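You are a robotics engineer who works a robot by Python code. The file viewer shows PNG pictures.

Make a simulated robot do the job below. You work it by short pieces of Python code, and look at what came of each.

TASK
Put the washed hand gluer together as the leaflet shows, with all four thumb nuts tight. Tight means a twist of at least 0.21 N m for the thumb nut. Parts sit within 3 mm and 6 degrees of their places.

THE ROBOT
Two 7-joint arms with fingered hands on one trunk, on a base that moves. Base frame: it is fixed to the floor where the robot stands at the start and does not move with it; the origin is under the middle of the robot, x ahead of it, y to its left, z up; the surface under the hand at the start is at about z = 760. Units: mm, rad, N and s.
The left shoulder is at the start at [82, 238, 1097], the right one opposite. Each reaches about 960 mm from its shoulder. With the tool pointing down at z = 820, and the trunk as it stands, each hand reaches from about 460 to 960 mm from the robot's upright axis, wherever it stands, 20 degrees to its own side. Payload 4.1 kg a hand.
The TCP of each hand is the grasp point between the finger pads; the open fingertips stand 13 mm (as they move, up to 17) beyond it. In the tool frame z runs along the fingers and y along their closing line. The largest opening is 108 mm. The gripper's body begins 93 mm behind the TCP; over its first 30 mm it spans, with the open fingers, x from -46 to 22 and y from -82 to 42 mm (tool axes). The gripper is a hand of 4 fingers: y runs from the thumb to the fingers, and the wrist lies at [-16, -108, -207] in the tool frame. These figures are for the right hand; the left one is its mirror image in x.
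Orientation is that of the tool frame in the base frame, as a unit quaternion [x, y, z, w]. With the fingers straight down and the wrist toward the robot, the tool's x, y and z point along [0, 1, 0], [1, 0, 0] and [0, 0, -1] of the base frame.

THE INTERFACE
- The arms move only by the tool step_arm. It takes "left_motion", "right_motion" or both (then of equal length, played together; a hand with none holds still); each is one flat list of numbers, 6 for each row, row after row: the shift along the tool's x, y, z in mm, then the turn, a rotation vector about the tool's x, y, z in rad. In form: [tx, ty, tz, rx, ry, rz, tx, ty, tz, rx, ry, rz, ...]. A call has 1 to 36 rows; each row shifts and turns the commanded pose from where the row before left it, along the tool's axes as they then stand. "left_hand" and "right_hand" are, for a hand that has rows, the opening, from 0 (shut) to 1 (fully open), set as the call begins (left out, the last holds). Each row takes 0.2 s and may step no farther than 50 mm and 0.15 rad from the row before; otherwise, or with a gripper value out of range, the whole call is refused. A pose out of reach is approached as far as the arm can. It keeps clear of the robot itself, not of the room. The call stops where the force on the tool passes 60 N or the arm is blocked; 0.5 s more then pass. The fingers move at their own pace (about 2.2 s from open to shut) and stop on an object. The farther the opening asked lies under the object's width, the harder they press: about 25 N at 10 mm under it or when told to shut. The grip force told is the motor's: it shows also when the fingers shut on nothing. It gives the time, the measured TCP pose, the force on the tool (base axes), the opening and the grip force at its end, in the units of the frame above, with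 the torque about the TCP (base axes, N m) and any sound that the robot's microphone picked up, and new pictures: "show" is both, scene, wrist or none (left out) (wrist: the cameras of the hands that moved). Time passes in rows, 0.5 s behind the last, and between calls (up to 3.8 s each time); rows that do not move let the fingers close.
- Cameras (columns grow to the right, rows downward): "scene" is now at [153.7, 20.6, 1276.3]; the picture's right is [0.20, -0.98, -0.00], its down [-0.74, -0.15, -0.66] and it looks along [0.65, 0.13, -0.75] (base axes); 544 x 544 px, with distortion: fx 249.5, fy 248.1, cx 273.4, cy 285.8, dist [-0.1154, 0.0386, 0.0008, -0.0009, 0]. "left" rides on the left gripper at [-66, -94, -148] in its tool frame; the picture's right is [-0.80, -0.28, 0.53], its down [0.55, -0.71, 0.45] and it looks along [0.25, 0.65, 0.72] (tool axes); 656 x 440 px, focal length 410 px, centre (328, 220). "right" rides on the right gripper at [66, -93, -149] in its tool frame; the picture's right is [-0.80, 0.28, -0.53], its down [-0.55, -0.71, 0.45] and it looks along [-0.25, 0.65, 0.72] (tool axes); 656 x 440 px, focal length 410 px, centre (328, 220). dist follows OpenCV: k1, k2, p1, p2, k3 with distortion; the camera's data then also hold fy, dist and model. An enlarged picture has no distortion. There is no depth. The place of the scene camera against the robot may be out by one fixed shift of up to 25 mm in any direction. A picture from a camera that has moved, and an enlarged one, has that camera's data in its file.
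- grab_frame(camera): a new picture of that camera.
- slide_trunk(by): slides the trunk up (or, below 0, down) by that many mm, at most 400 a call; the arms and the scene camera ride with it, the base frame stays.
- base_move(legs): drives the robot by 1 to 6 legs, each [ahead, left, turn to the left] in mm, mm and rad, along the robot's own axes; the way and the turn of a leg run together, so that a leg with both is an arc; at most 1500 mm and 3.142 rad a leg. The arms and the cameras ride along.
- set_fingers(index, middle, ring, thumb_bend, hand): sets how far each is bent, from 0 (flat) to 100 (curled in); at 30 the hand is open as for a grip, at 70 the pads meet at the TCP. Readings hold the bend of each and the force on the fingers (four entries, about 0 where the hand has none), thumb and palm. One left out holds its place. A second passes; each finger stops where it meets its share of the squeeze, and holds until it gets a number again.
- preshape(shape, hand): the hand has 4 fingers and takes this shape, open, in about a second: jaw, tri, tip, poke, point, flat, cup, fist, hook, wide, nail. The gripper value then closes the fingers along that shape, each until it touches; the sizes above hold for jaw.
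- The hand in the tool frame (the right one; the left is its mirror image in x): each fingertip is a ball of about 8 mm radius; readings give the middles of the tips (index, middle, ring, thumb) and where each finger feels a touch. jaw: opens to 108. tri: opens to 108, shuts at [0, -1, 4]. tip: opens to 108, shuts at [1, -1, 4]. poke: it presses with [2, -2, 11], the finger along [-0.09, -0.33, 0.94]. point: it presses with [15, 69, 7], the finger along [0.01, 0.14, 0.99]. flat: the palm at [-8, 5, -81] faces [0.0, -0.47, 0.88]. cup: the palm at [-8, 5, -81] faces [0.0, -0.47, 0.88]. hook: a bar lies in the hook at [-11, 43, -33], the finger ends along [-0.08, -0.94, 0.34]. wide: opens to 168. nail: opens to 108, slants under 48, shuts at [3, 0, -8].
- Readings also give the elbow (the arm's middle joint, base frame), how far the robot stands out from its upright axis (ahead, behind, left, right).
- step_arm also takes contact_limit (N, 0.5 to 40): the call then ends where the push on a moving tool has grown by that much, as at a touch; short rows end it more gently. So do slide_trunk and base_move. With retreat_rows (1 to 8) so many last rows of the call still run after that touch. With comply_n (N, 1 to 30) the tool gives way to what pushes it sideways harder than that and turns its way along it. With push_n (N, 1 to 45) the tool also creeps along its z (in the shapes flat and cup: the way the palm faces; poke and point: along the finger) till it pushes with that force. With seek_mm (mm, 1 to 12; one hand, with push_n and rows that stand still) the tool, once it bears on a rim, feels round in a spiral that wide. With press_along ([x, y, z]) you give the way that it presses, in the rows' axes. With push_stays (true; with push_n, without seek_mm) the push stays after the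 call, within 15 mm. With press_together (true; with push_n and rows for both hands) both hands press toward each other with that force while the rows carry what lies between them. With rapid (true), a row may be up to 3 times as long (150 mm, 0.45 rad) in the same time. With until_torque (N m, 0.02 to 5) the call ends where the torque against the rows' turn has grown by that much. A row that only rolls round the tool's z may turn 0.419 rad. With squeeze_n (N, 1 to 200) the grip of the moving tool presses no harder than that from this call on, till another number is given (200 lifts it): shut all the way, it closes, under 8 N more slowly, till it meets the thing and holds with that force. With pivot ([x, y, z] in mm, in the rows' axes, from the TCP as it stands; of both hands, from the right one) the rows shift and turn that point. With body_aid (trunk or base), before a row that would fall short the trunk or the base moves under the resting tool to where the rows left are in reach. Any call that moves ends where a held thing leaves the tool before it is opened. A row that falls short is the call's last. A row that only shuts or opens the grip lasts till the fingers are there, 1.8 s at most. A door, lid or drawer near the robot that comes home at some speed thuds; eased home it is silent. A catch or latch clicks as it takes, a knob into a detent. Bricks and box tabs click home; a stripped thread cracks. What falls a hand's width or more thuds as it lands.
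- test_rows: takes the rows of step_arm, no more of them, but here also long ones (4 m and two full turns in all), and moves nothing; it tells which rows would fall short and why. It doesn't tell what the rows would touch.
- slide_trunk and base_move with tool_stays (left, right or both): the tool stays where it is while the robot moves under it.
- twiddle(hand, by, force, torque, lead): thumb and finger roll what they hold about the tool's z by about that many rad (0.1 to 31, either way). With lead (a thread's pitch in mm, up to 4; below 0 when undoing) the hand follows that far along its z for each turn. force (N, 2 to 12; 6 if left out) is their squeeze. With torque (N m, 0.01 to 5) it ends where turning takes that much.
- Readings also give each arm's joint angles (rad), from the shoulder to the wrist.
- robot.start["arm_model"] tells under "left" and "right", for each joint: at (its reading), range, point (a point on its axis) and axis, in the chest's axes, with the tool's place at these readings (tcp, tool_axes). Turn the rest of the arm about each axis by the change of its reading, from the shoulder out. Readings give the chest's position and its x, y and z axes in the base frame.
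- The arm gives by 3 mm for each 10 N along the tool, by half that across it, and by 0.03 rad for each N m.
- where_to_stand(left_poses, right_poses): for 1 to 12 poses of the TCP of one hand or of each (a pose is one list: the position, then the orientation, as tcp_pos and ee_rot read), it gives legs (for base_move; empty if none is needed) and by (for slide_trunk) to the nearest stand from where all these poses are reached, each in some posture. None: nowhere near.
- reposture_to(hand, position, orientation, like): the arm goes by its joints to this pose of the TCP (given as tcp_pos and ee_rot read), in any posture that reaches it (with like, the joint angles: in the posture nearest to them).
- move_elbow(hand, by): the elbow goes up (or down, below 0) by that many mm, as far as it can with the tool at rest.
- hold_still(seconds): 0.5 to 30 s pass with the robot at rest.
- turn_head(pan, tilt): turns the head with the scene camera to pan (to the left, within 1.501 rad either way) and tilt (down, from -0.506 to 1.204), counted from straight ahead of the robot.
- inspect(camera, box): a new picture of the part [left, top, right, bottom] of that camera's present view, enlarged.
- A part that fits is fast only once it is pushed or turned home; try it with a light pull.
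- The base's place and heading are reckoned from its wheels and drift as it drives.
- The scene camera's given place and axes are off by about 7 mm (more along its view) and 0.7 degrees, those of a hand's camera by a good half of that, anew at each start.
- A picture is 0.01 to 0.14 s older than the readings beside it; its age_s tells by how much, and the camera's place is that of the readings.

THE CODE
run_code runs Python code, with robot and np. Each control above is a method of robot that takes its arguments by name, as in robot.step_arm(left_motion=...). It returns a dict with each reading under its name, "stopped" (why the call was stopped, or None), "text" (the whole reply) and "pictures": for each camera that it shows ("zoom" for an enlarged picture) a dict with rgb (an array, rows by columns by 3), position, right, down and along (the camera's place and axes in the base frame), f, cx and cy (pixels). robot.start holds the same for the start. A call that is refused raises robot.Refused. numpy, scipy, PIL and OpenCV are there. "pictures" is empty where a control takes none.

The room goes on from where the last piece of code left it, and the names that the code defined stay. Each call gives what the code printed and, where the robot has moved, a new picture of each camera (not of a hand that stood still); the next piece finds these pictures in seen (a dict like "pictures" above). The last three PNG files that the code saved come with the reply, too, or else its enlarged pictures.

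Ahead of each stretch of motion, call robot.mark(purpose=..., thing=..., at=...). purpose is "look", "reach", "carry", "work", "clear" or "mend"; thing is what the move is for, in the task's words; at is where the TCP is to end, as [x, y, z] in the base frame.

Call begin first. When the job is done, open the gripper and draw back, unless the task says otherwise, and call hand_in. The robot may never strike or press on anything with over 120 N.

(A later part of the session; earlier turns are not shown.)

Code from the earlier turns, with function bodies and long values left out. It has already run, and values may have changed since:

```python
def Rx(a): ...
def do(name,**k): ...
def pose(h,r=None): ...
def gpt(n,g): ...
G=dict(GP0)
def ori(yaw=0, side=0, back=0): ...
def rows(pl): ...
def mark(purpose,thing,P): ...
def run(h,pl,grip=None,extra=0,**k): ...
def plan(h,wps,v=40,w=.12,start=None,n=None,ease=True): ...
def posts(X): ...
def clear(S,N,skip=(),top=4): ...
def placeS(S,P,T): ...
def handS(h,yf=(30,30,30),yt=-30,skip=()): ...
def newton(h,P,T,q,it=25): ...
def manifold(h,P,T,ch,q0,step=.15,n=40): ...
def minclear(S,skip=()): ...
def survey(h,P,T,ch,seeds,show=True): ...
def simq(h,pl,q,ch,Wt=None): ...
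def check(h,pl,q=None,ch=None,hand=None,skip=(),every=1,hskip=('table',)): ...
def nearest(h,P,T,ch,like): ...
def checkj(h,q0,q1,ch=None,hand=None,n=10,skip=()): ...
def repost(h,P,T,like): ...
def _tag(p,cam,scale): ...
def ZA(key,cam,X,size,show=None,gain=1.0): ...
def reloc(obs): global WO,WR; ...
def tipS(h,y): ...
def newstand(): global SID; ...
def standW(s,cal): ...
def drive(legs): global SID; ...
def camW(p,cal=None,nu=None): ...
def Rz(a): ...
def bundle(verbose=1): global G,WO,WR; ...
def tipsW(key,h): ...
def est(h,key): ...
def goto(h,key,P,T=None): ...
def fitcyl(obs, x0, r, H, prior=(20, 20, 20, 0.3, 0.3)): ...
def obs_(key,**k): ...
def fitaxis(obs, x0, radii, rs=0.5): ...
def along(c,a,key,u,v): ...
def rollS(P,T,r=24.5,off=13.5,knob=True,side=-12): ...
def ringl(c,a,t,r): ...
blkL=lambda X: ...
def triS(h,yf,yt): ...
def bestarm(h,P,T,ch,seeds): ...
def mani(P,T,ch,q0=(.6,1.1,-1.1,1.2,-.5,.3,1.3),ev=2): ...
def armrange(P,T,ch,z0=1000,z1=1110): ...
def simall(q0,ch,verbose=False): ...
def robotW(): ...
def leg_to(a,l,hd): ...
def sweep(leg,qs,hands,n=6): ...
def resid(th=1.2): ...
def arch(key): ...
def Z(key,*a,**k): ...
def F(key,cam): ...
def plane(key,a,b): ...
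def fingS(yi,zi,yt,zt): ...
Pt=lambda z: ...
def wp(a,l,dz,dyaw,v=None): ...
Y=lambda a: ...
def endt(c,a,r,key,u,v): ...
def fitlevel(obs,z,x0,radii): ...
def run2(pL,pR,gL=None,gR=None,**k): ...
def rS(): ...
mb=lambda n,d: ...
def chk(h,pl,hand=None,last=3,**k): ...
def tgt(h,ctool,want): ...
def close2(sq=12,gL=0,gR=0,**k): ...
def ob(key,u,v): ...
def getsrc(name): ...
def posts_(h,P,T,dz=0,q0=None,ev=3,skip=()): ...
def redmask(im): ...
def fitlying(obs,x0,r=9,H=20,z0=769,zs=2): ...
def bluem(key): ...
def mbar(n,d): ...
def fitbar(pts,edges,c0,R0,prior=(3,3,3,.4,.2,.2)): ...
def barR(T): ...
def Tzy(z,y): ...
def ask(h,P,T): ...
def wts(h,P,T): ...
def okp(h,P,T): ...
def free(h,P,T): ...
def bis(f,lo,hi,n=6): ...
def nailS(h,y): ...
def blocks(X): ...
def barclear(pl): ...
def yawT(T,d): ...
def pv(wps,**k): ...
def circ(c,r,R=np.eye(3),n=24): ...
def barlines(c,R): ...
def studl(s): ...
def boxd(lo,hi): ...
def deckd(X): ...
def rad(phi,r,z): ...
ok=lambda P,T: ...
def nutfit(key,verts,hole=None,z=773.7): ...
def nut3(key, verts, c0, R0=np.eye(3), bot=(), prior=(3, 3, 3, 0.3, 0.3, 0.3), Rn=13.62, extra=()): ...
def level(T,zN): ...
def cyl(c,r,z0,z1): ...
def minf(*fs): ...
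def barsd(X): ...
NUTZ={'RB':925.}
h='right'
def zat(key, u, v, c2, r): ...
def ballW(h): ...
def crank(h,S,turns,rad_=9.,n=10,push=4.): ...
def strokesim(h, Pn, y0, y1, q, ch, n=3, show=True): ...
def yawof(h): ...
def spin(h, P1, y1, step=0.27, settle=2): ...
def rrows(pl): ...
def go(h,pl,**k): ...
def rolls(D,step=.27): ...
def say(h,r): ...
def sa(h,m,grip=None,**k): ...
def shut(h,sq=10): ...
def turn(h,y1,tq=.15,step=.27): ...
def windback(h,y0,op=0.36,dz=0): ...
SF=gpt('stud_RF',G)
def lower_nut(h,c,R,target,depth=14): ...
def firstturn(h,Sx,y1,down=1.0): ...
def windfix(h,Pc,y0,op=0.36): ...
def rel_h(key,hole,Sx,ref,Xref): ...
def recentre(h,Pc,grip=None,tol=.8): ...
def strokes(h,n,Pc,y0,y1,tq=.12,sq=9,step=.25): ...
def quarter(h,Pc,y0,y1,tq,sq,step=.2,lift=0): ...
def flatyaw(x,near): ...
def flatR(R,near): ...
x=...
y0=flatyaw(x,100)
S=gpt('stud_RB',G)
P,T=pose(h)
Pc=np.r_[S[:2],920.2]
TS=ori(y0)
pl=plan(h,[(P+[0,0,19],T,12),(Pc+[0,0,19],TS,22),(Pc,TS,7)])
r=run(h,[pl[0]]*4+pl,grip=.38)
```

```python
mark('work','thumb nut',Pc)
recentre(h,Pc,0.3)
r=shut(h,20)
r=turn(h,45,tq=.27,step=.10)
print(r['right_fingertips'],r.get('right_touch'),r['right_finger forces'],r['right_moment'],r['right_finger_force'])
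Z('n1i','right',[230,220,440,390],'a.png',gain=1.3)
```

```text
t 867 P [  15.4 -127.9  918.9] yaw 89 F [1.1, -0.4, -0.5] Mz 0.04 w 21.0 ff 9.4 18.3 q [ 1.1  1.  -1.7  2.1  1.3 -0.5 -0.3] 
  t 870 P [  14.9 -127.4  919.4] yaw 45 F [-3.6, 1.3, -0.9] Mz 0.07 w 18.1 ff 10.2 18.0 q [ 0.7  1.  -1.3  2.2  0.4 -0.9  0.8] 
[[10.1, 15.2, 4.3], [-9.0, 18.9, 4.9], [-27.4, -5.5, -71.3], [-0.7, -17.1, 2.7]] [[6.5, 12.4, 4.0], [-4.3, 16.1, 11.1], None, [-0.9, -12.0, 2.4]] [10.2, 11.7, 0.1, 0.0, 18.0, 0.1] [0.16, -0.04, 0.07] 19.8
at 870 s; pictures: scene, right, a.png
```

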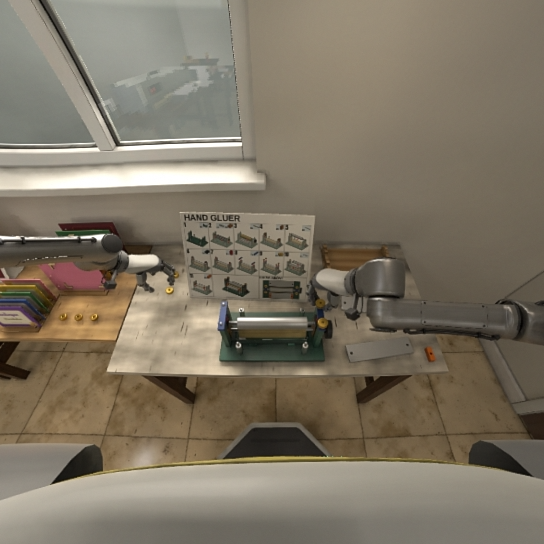

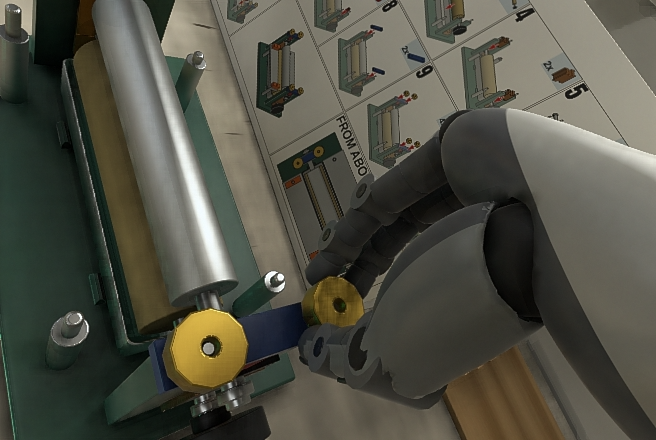

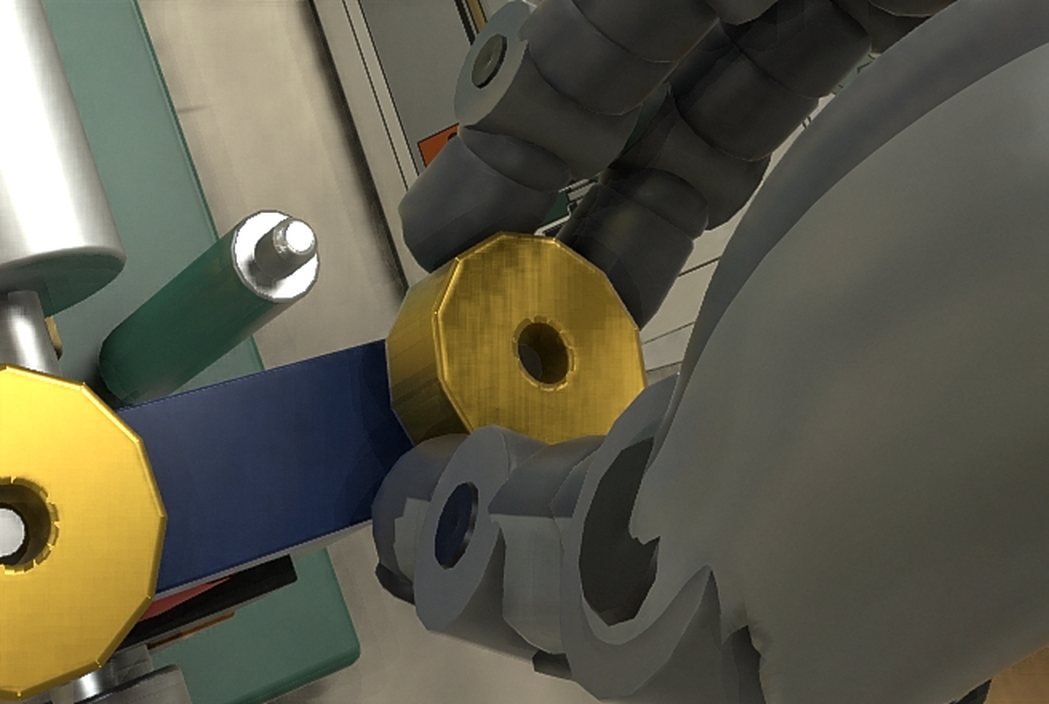

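```python
def tstroke(h,Pc,y0,y1,tq=.27,sq=20,step=.12):
    P,T=pose(h);y=yawof(h)
    r=sa(h,[0.]*12+rows([(P,T),(np.array(Pc,float)+[0,0,1.],ori(y))])+rolls(-np.radians(y0-y),.3),grip=.36,until_torque=.2)
    if r['stopped']:return r
    recentre(h,Pc,0.3,.6)
    r=shut(h,sq)
    if r[h+'_width']<16:print('grip trouble');return r
    r=turn(h,y1,tq=tq,step=step)
    print('     ',r.get(h+'_touch'),r[h+'_finger forces'],r[h+'_moment'])
    return r
Pc=np.r_[S[:2],922.3]
r=tstroke(h,Pc,135,15)
Z('n1i','right',[230,220,440,390],'a.png',gain=1.3)
```

```text
STOPPED: stopped in row 7 (right hand): the torque grew by the amount asked; the commanded pose is now the measured one
  t 872 P [  14.1 -127.5  924.9] yaw 62 F [-1.3, -0.2, -0.1] Mz -0.03 w 40.3 ff 0.0 0.1 q [ 0.8  1.  -1.4  2.2  0.7 -0.7  0.5] ['stopped in row 7 (right hand): the torque grew by the amount asked; the commanded pose is now the measured one']
at 872 s; pictures: scene, right, a.png
```

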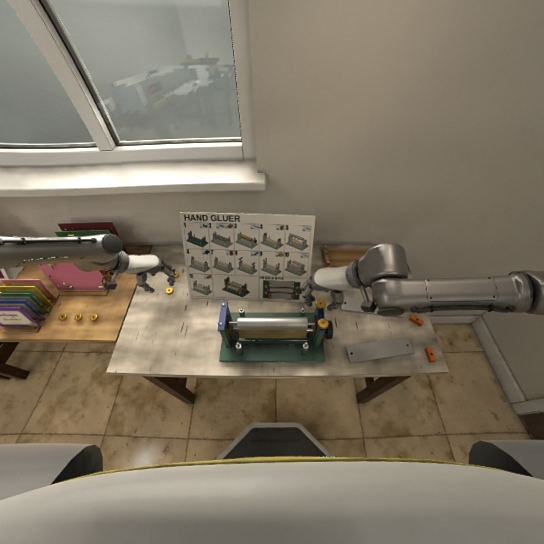

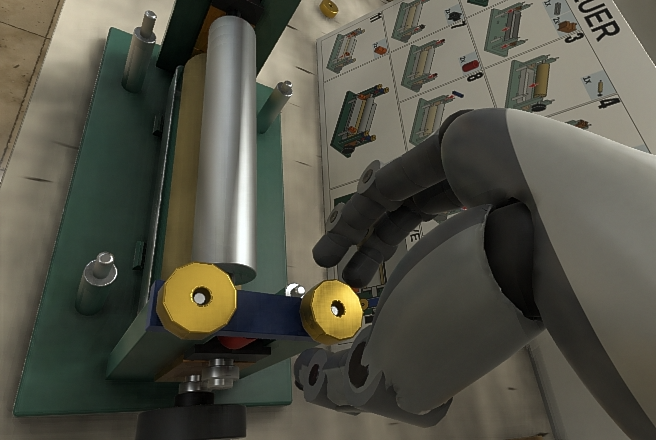

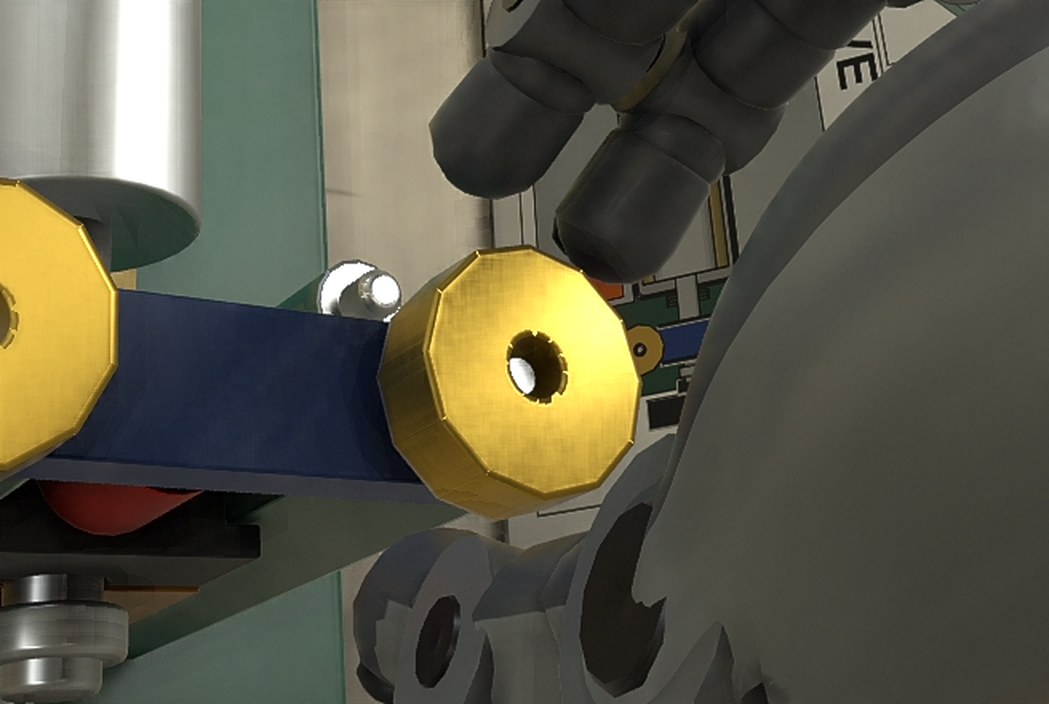

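```python
x=nutfit('n1i',[(477,252),(526,248),(579,272),(619,319),(640,379),(633,444),(600,486),(545,496),(489,473),(446,419),(428,350),(441,291)],(537,367),z=921.8)
y0=flatyaw(x,140);print(y0)
def tstroke(h,Pc,y0,y1,tq=.27,sq=20,step=.12,opened=False):
    if not opened:sa(h,[0.]*6,grip=.36)
    P,T=pose(h);y=yawof(h)
    r=sa(h,rows([(P,T),(np.array(Pc,float)+[0,0,1.],ori(y))])+rolls(-np.radians(y0-y),.3),until_torque=.2)
    if r['stopped']:return r
    recentre(h,Pc,0.3,.6)
    r=shut(h,sq)
    if r[h+'_width']<16:print('grip trouble');return r
    r=turn(h,y1,tq=tq,step=step)
    print('     ',r.get(h+'_touch'),r[h+'_finger forces'],r[h+'_moment'])
    return r
r=tstroke(h,Pc,y0,y0-120,opened=True)
Z('n1i','right',[230,220,440,390],'a.png',gain=1.3)
```

```text
centre [  19.6 -128.9] hole [  19.6 -128.9] R 14.15 flat normal 10.636135858102662 rms 0.16
130.63613585810265
  t 874 P [  16.6 -126.1  920.9] yaw 130 F [0.4, 0.2, 0.4] Mz -0.01 w 40.3 ff 0.0 0.0 q [ 1.2  0.9 -1.5  1.8  2.  -1.  -1.4] 
  t 876 P [  15.  -127.3  923.4] yaw 130 F [-0.9, 1.7, 1.2] Mz -0.05 w 25.2 ff 1.3 0.0 q [ 1.2  0.9 -1.5  1.8  2.  -1.  -1.4] 
  t 880 P [  15.6 -127.6  923.3] yaw 11 F [-2.7, 5.2, 0.4] Mz 0.01 w 18.9 ff 11.8 16.0 q [ 0.6  0.8 -1.2  2.3  0.2 -1.4  1.3] 
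      [[7.2, 11.4, 3.1], [-5.1, 11.9, 4.0], None, [0.2, -12.8, 2.0]] [11.8, 10.3, 0.0, 0.1, 16.0, 0.1] [0.05, -0.04, 0.01]
at 880 s; pictures: scene, right, a.png
```

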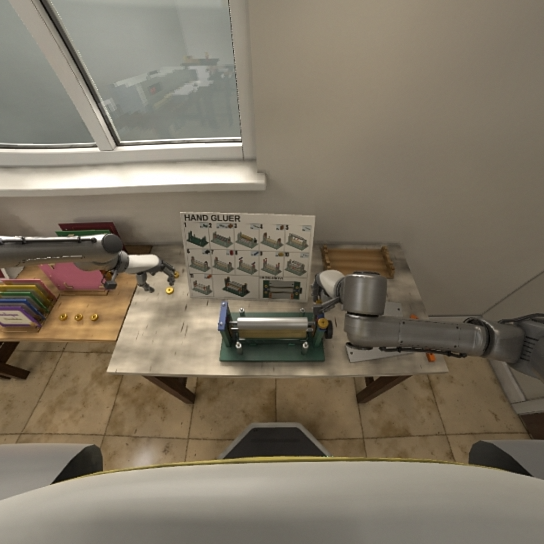

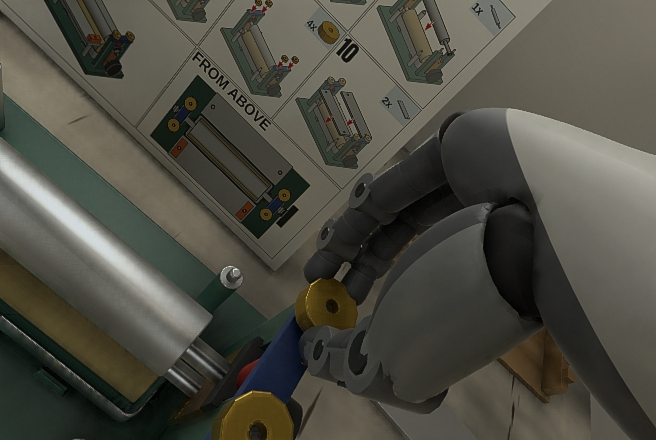

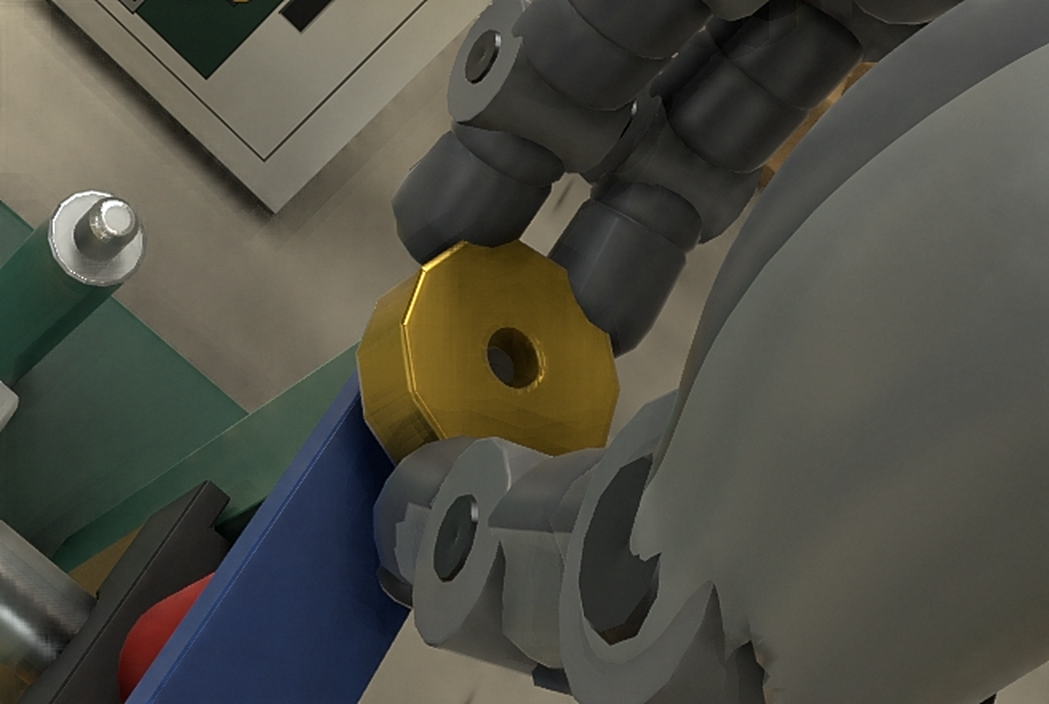

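```python
def shut(h,sq=10):
    r=sa(h,[0.]*6,grip=0,squeeze_n=sq)
    if r[h+'_finger forces'][4]<min(5,sq*.6):r=sa(h,[0.]*12)
    return r
r=tstroke(h,Pc,161,11,step=.14)
Z('n1i','right',[230,220,440,390],'a.png',gain=1.3)
```

```text
t 883 P [  15.8 -127.4  923.6] yaw 11 F [0.1, 0.6, 0.2] Mz 0.02 w 40.1 ff 0.0 0.0 q [ 0.6  0.8 -1.2  2.3  0.2 -1.4  1.3] 
STOPPED: stopped in row 10 (right hand): the torque grew by the amount asked; the commanded pose is now the measured one
  t 885 P [  16.5 -131.1  922.3] yaw 130 F [-1.3, -0.5, -0.2] Mz -0.01 w 39.9 ff 0.1 0.1 q [ 1.2  0.9 -1.6  1.9  2.  -0.9 -1.4] ['stopped in row 10 (right hand): the torque grew by the amount asked; the commanded pose is now the measured one']
at 885 s; pictures: scene, right, a.png
```

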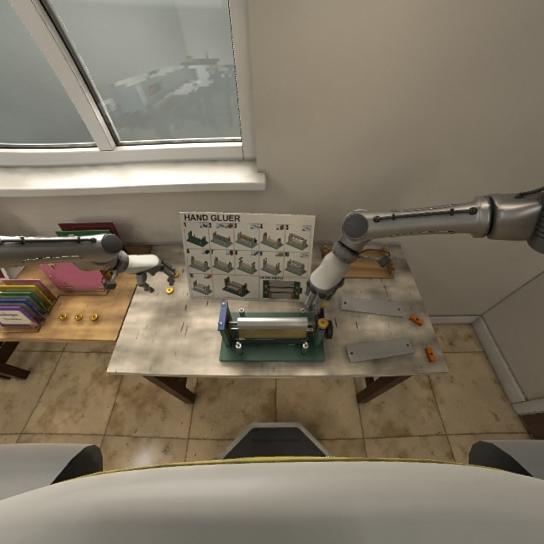

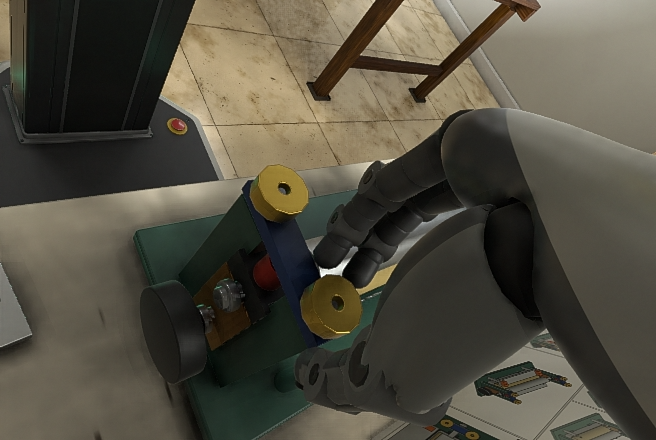

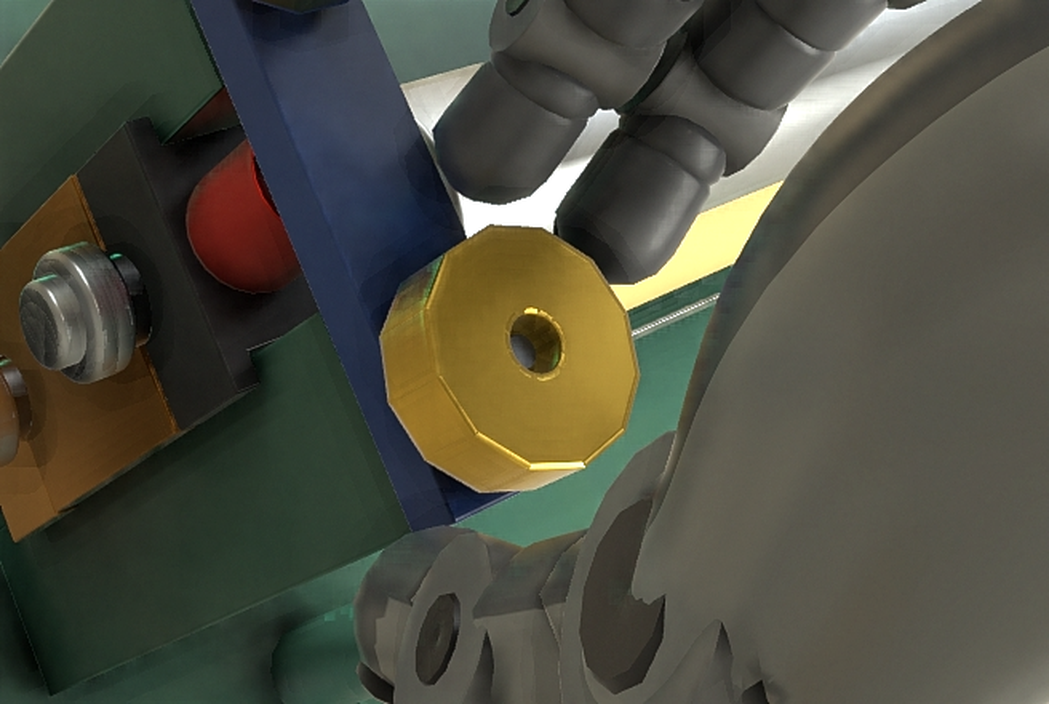

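```python
recentre(h,Pc,0.3,.6)
r=shut(h,20)
r=turn(h,11,tq=.27,step=.12)
print(r.get(h+'_touch'),r[h+'_finger forces'],r[h+'_moment'])
Z('n1i','right',[230,220,440,390],'a.png',gain=1.3)
```

```text
t 887 P [  16.4 -127.5  922.2] yaw 130 F [3.9, 0.1, 0.6] Mz 0.05 w 21.6 ff 7.2 17.2 q [ 1.2  0.9 -1.6  1.9  2.  -0.9 -1.4] 
  t 892 P [  14.5 -129.1  920.9] yaw 11 F [-0.9, -2.9, -0.4] Mz 0.12 w 21.7 ff 8.0 18.6 q [ 0.6  0.8 -1.2  2.3  0.1 -1.4  1.3] 
[[7.1, 13.0, 3.0], [-7.2, 11.1, 2.6], None, [1.2, -12.9, 0.4]] [8.0, 7.5, 0.0, 0.0, 18.6, 0.1] [0.0, -0.02, 0.12]
at 892 s; pictures: scene, right, a.png
```

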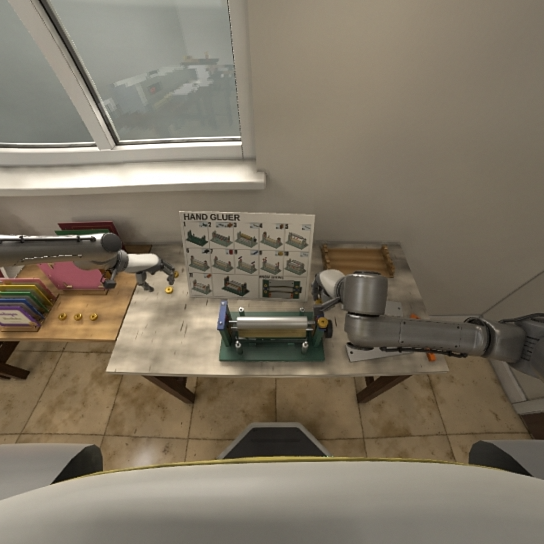

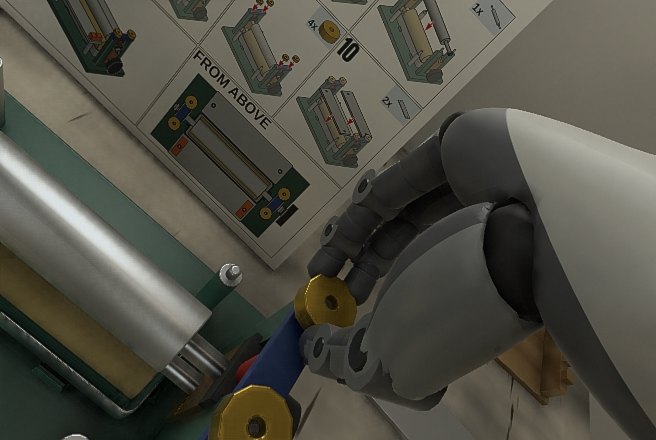

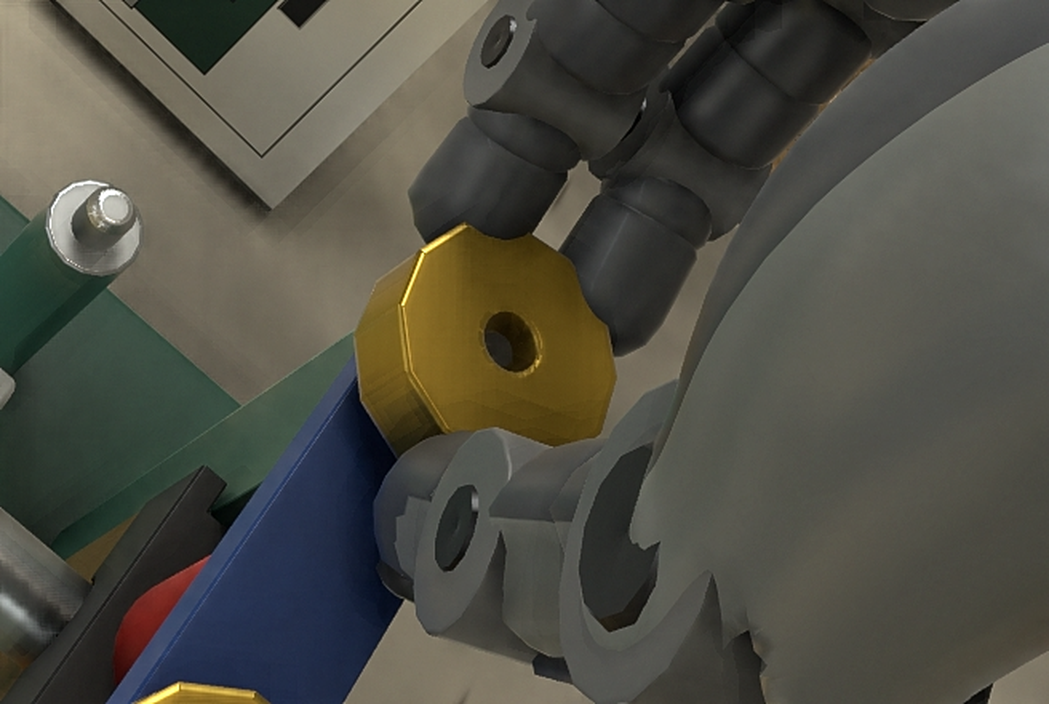

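```python
def tstroke(h,Pc,y0,y1,tq=.27,sq=20,step=.12,opened=False,lift=3.):
    if not opened:sa(h,[0.]*6,grip=.36)
    P,T=pose(h);y=yawof(h)
    r=sa(h,rows([(P,T),(np.array(Pc,float)+[0,0,lift],ori(y))])+rolls(-np.radians(y0-y),.3),until_torque=.2)
    if r['stopped']:return r
    recentre(h,Pc,0.3,.6)
    r=shut(h,sq)
    if r[h+'_width']<16:print('grip trouble');return r
    r=turn(h,y1,tq=tq,step=step)
    print('     ',r.get(h+'_touch'),r[h+'_finger forces'],r[h+'_moment'])
    return r
Pc=np.r_[S[:2],921.3]
r=tstroke(h,Pc,101,35,tq=.29,step=.07)
Z('n1i','right',[230,220,440,390],'a.png',gain=1.3)
```

```text
t 893 P [  16.  -129.4  922.5] yaw 11 F [0.6, -0.1, 0.3] Mz 0.0 w 38.7 ff 0.0 0.2 q [ 0.6  0.8 -1.2  2.3  0.1 -1.4  1.3] 
STOPPED: stopped in row 6 (right hand): the torque grew by the amount asked; the commanded pose is now the measured one
  t 895 P [  15.3 -125.9  921.4] yaw 61 F [0.2, 0.2, 0.7] Mz 0.0 w 38.6 ff 0.0 0.1 q [ 0.8  1.  -1.4  2.2  0.7 -0.7  0.5] ['stopped in row 6 (right hand): the torque grew by the amount asked; the commanded pose is now the measured one']
at 895 s; pictures: scene, right, a.png
```

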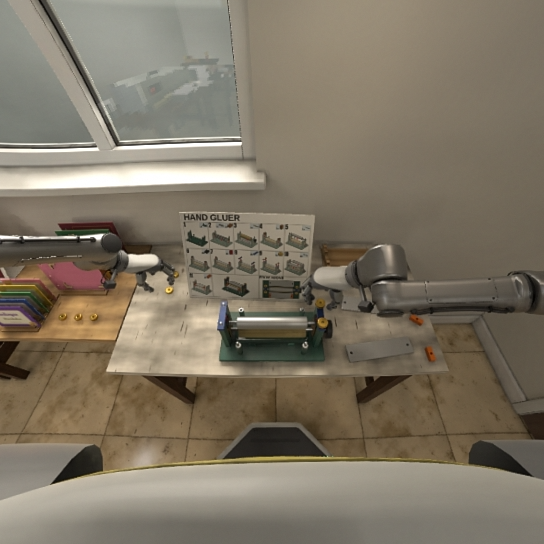

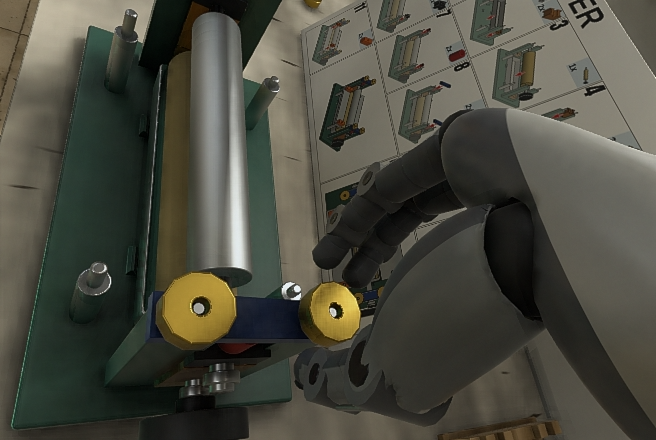

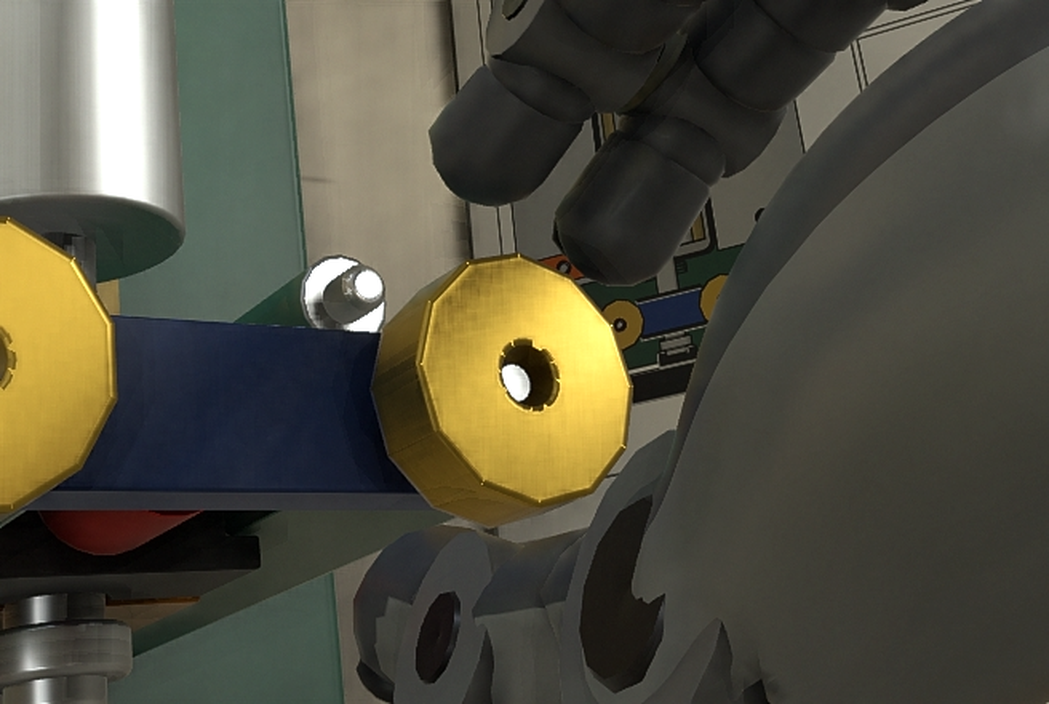

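```python
def tstroke(h,Pc,y0,y1,tq=.27,sq=20,step=.12,opened=False,lift=2.):
    if not opened:sa(h,[0.]*6,grip=.36)
    P,T=pose(h);y=yawof(h)
    r=sa(h,rows([(P,T),(np.array(Pc,float)+[0,0,lift],ori(y))])+rolls(-np.radians(y0-y),.22),until_torque=.35)
    if r['stopped']:return r
    recentre(h,Pc,0.3,.6)
    r=shut(h,sq)
    if r[h+'_width']<16:print('grip trouble');return r
    r=turn(h,y1,tq=tq,step=step)
    print('     ',r.get(h+'_touch'),r[h+'_finger forces'],r[h+'_moment'])
    return r
r=tstroke(h,Pc,101,35,tq=.29,step=.07,opened=True,lift=.5)
Z('n1i','right',[230,220,440,390],'a.png',gain=1.3)
```

```text
t 897 P [  16.2 -126.7  922.2] yaw 101 F [0.6, -0.3, 0.0] Mz -0.01 w 38.6 ff 0.1 0.0 q [ 1.3  1.  -1.7  2.   1.8 -0.5 -0.8] 
  t 899 P [  16.7 -129.7  921.9] yaw 101 F [0.9, 0.9, -0.1] Mz 0.03 w 20.1 ff 10.0 18.3 q [ 1.3  1.  -1.7  2.   1.8 -0.5 -0.8] 
  t 906 P [  14.9 -127.7  920.8] yaw 35 F [-4.7, 1.2, 0.3] Mz 0.21 w 17.5 ff 14.0 16.4 q [ 0.7  1.  -1.3  2.2  0.3 -1.   1. ] 
      [[7.1, 12.3, 3.5], [-7.1, 13.7, 3.8], None, [0.9, -11.1, 2.7]] [14.0, 9.1, 0.0, 0.1, 16.4, 0.0] [0.0, 0.03, 0.21]
at 906 s; pictures: scene, right, a.png
```

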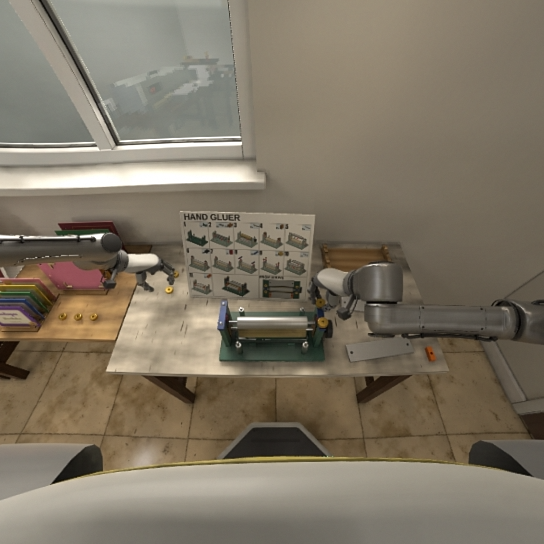

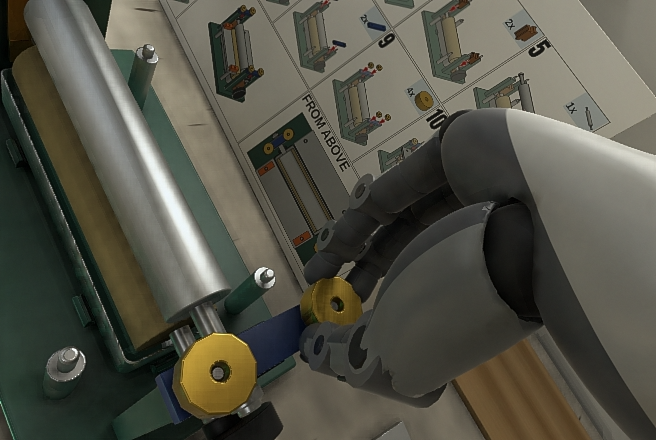

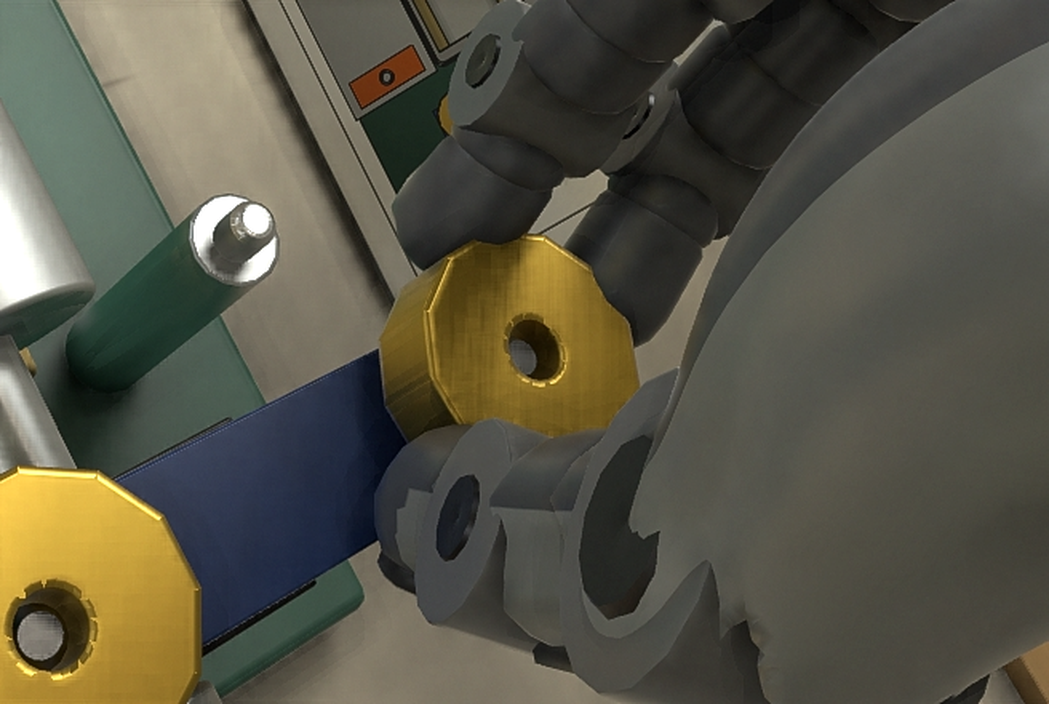

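```python
x=nutfit('n1i',[(543,237),(589,268),(625,314),(429,311),(445,260),(435,376)],(534,350),z=920.8)
y0=flatyaw(x,100);print(y0)
Pc=np.r_[S[:2],921.0]
r=tstroke(h,Pc,y0,40,tq=.29,step=.07,lift=1.)
Z('n1i','right',[230,220,440,390],'a.png',gain=1.3)
```

```text
centre [  18. -128.] hole [  17.7 -128.4] R 13.57 flat normal 4.9569427290530825 rms 0.24
94.95694272905308
  t 909 P [  14.8 -128.2  921.1] yaw 36 F [-0.7, -0.3, 0.0] Mz -0.02 w 41.0 ff 0.0 0.0 q [ 0.7  1.  -1.3  2.2  0.3 -1.   1. ] 
  t 911 P [  16.7 -127.3  920.9] yaw 94 F [0.2, -0.5, 0.1] Mz 0.0 w 41.0 ff 0.0 0.0 q [ 1.3  1.  -1.9  2.1  1.6 -0.4 -0.5] 
  t 912 P [  16.2 -127.5  921.8] yaw 94 F [-1.5, -0.7, 0.3] Mz 0.02 w 20.2 ff 4.9 9.2 q [ 1.3  1.  -1.9  2.1  1.6 -0.4 -0.5] 
STOPPED: stopped in row 13 (right hand): the torque grew by the amount asked; the commanded pose is now the measured one
  t 916 P [  12.7 -128.6  922.2] yaw 54 F [-3.6, 0.4, 0.8] Mz 0.15 w 18.0 ff 15.7 17.4 q [ 0.8  1.  -1.4  2.2  0.5 -0.7  0.7] ['stopped in row 13 (right hand): the torque grew by the amount asked; the commanded pose is now the measured one']
      [[6.3, 13.5, 3.7], [-7.2, 13.9, 3.6], None, [-0.6, -10.8, 2.9]] [15.7, 11.3, 0.0, 0.1, 17.4, 0.0] [0.04, 0.02, 0.15]
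at 916 s; pictures: scene, right, a.png
```

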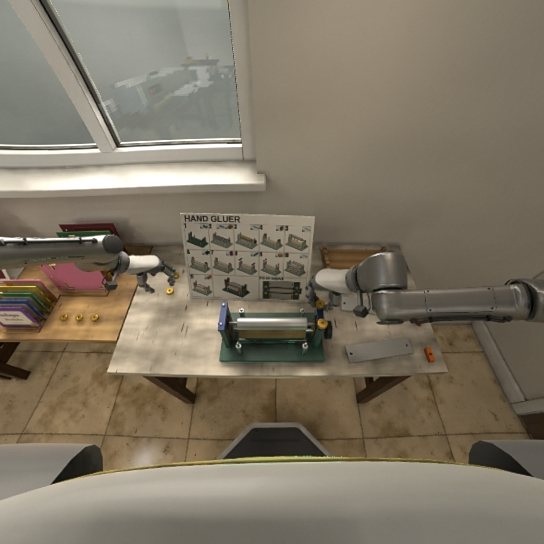

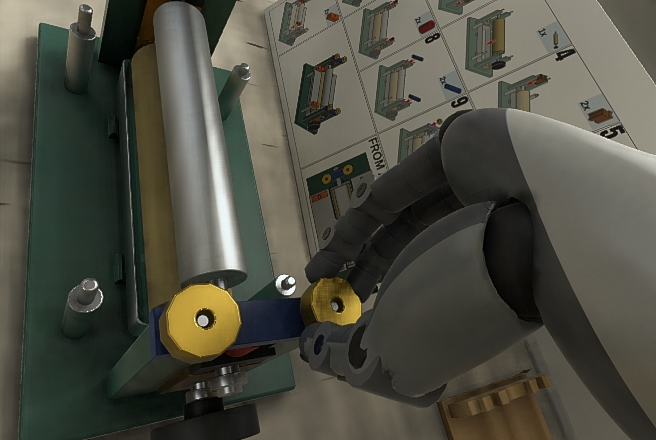

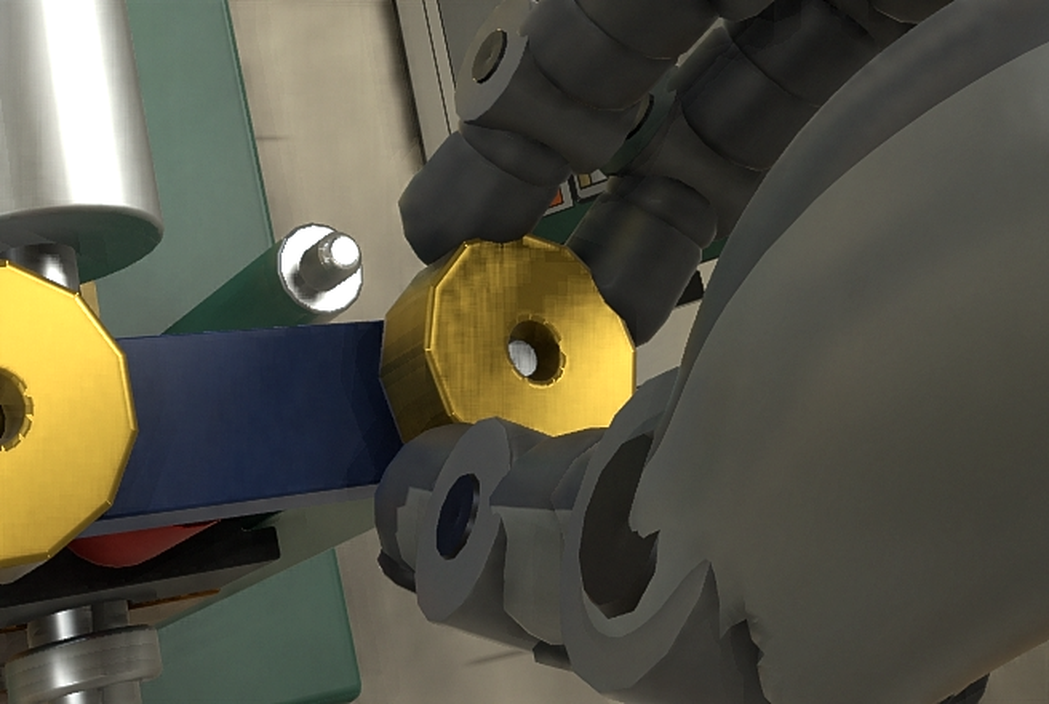

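```python
r=sa(h,rolls(np.radians(17),.05),until_torque=.2)
print(r.get(h+'_touch'),r[h+'_finger forces'],r[h+'_moment'])
Z('n1i','right',[230,220,440,390],'a.png',gain=1.3)
```

```text
STOPPED: stopped in row 4 (right hand): the torque grew by the amount asked; the commanded pose is now the measured one
  t 918 P [  12.5 -128.3  922.2] yaw 49 F [-2.3, 1.2, 1.1] Mz 0.28 w 18.0 ff 16.2 17.8 q [ 0.8  1.  -1.4  2.2  0.5 -0.8  0.8] ['stopped in row 4 (right hand): the torque grew by the amount asked; the commanded pose is now the measured one']
[[5.3, 13.3, 3.7], [-7.3, 14.7, 3.2], None, [1.0, -12.9, 3.2]] [16.2, 11.2, 0.0, 0.0, 17.8, 0.0] [0.03, -0.01, 0.28]
at 918 s; pictures: scene, right, a.png
```

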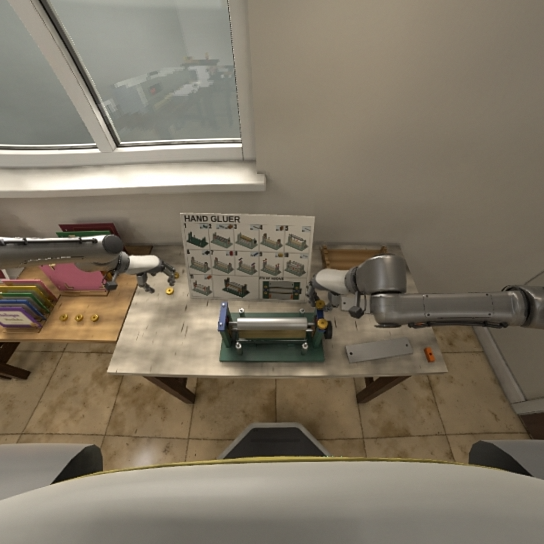

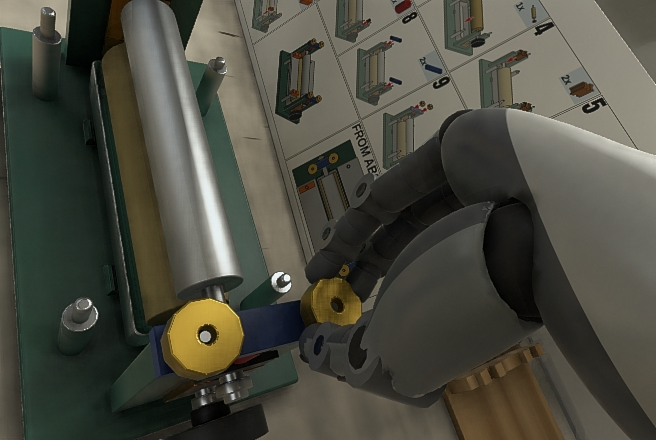

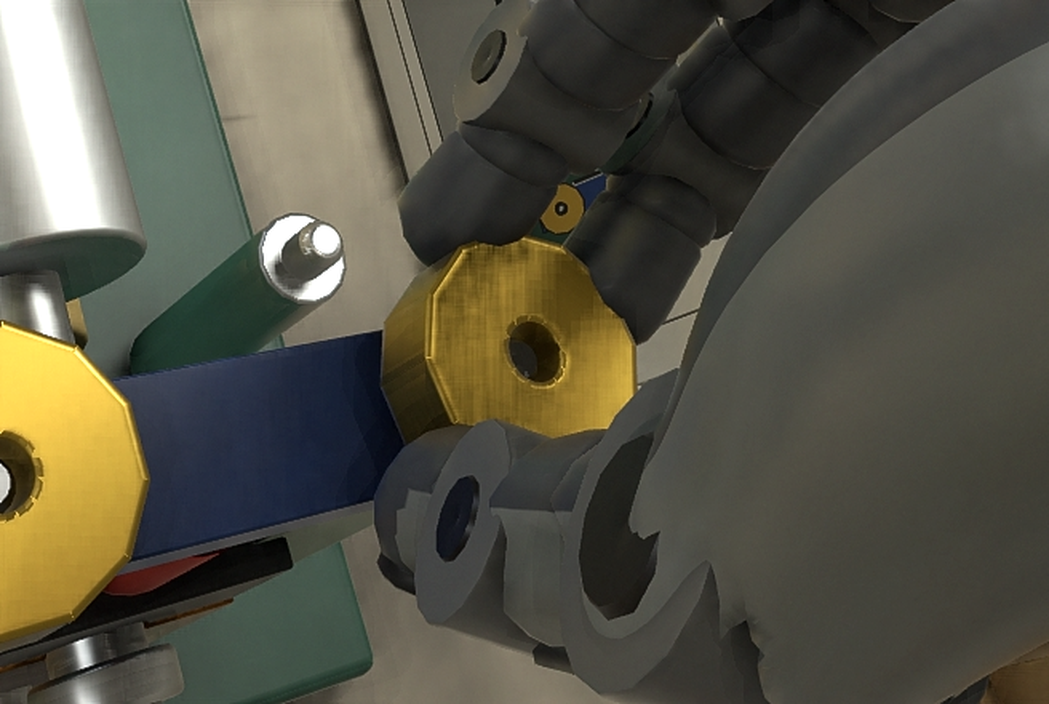

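```python
NUTZ['RB']=921.
P,T=pose(h)
Pc=np.r_[SF[:2],920.6];TS=ori(117.6)
pl=plan(h,[(P+[0,0,18],T,12),(Pc+[0,0,20],TS,22),(Pc,TS,7)],w=.14)
q=chk(h,pl,hand=triS(h,28,-28),hskip=())
mark('reach','thumb nut',Pc)
r=run(h,[pl[0]]*4+pl,grip=.38)
mark('work','thumb nut',Pc)
recentre(h,Pc,0.3,.6)
r=shut(h,22);r=sa(h,[0.]*12)
print(r.get(h+'_touch'),r[h+'_finger forces'],r[h+'_moment'])
Z('n2e','right',[230,220,440,390],'b.png',gain=1.3)
r=turn(h,72,tq=.33,step=.06)
print(r.get(h+'_touch'),r[h+'_finger forces'],r[h+'_moment'])
Z('n2f','right',[230,220,440,390],'a.png',gain=1.3)
```

```text
right 16 rows; min lim 0.27 min clear [(5, 'middle', 'nuts', '0'), (5, 'middle', 'nuts', '1')] q_end [ 1.34  0.97 -1.83  2.11  1.87 -0.56 -1.03]
right t 923.0 P [ -42.32 -126.08  919.9 ] F [-1.03 -0.09  0.3 ] M [-0.    0.01 -0.01] w 42.4 grip 0.0 ff [0.0, 0.1, 0.0, 0.1, 0.1, 0.0]
   q [1.354, 0.965, -1.852, 2.117, 1.847, -0.527, -1.004] elbow [ -80.82 -466.53 1345.1 ] chest z 1339.8
   err [ 1.79  1.19 -0.7 ] rot deg [ 0.   -0.11 -0.58]
    ["right joints allow a turn about the tool's z of: [0.175, -3.665]"]
  t 925 P [ -44.4 -127.9  921.2] yaw 117 F [-0.1, 0.8, -0.1] Mz -0.01 w 21.0 ff 1.9 3.9 q [ 1.4  1.  -1.9  2.1  1.8 -0.5 -1. ] 
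  t 926 P [ -44.3 -128.3  920.7] yaw 117 F [0.1, -0.9, 0.3] Mz 0.01 w 20.1 ff 6.9 15.1 q [ 1.4  1.  -1.9  2.1  1.8 -0.5 -1. ] 
  t 927 P [ -44.1 -128.3  920.9] yaw 117 F [-0.7, 0.6, -0.8] Mz 0.01 w 19.4 ff 7.1 16.1 q [ 1.4  1.  -1.9  2.1  1.8 -0.5 -1. ] 
[[6.1, 11.0, 4.4], [-7.7, 13.2, 4.0], None, [-1.3, -13.3, 1.6]] [7.1, 10.0, 0.0, 0.0, 16.1, 0.0] [0.03, 0.01, 0.01]
  t 931 P [ -49.  -127.6  921.3] yaw 72 F [-13.0, -2.7, 0.9] Mz 0.15 w 17.4 ff 13.8 18.6 q [ 0.9  1.1 -1.6  2.3  0.6 -0.6  0.4] 
[[6.1, 11.4, 4.2], [-5.6, 14.2, 4.0], None, [-2.2, -11.3, 2.5]] [13.8, 15.7, 0.0, 0.0, 18.6, 0.0] [0.02, 0.06, 0.15]
at 931 s; pictures: scene, right, b.png, a.png
```

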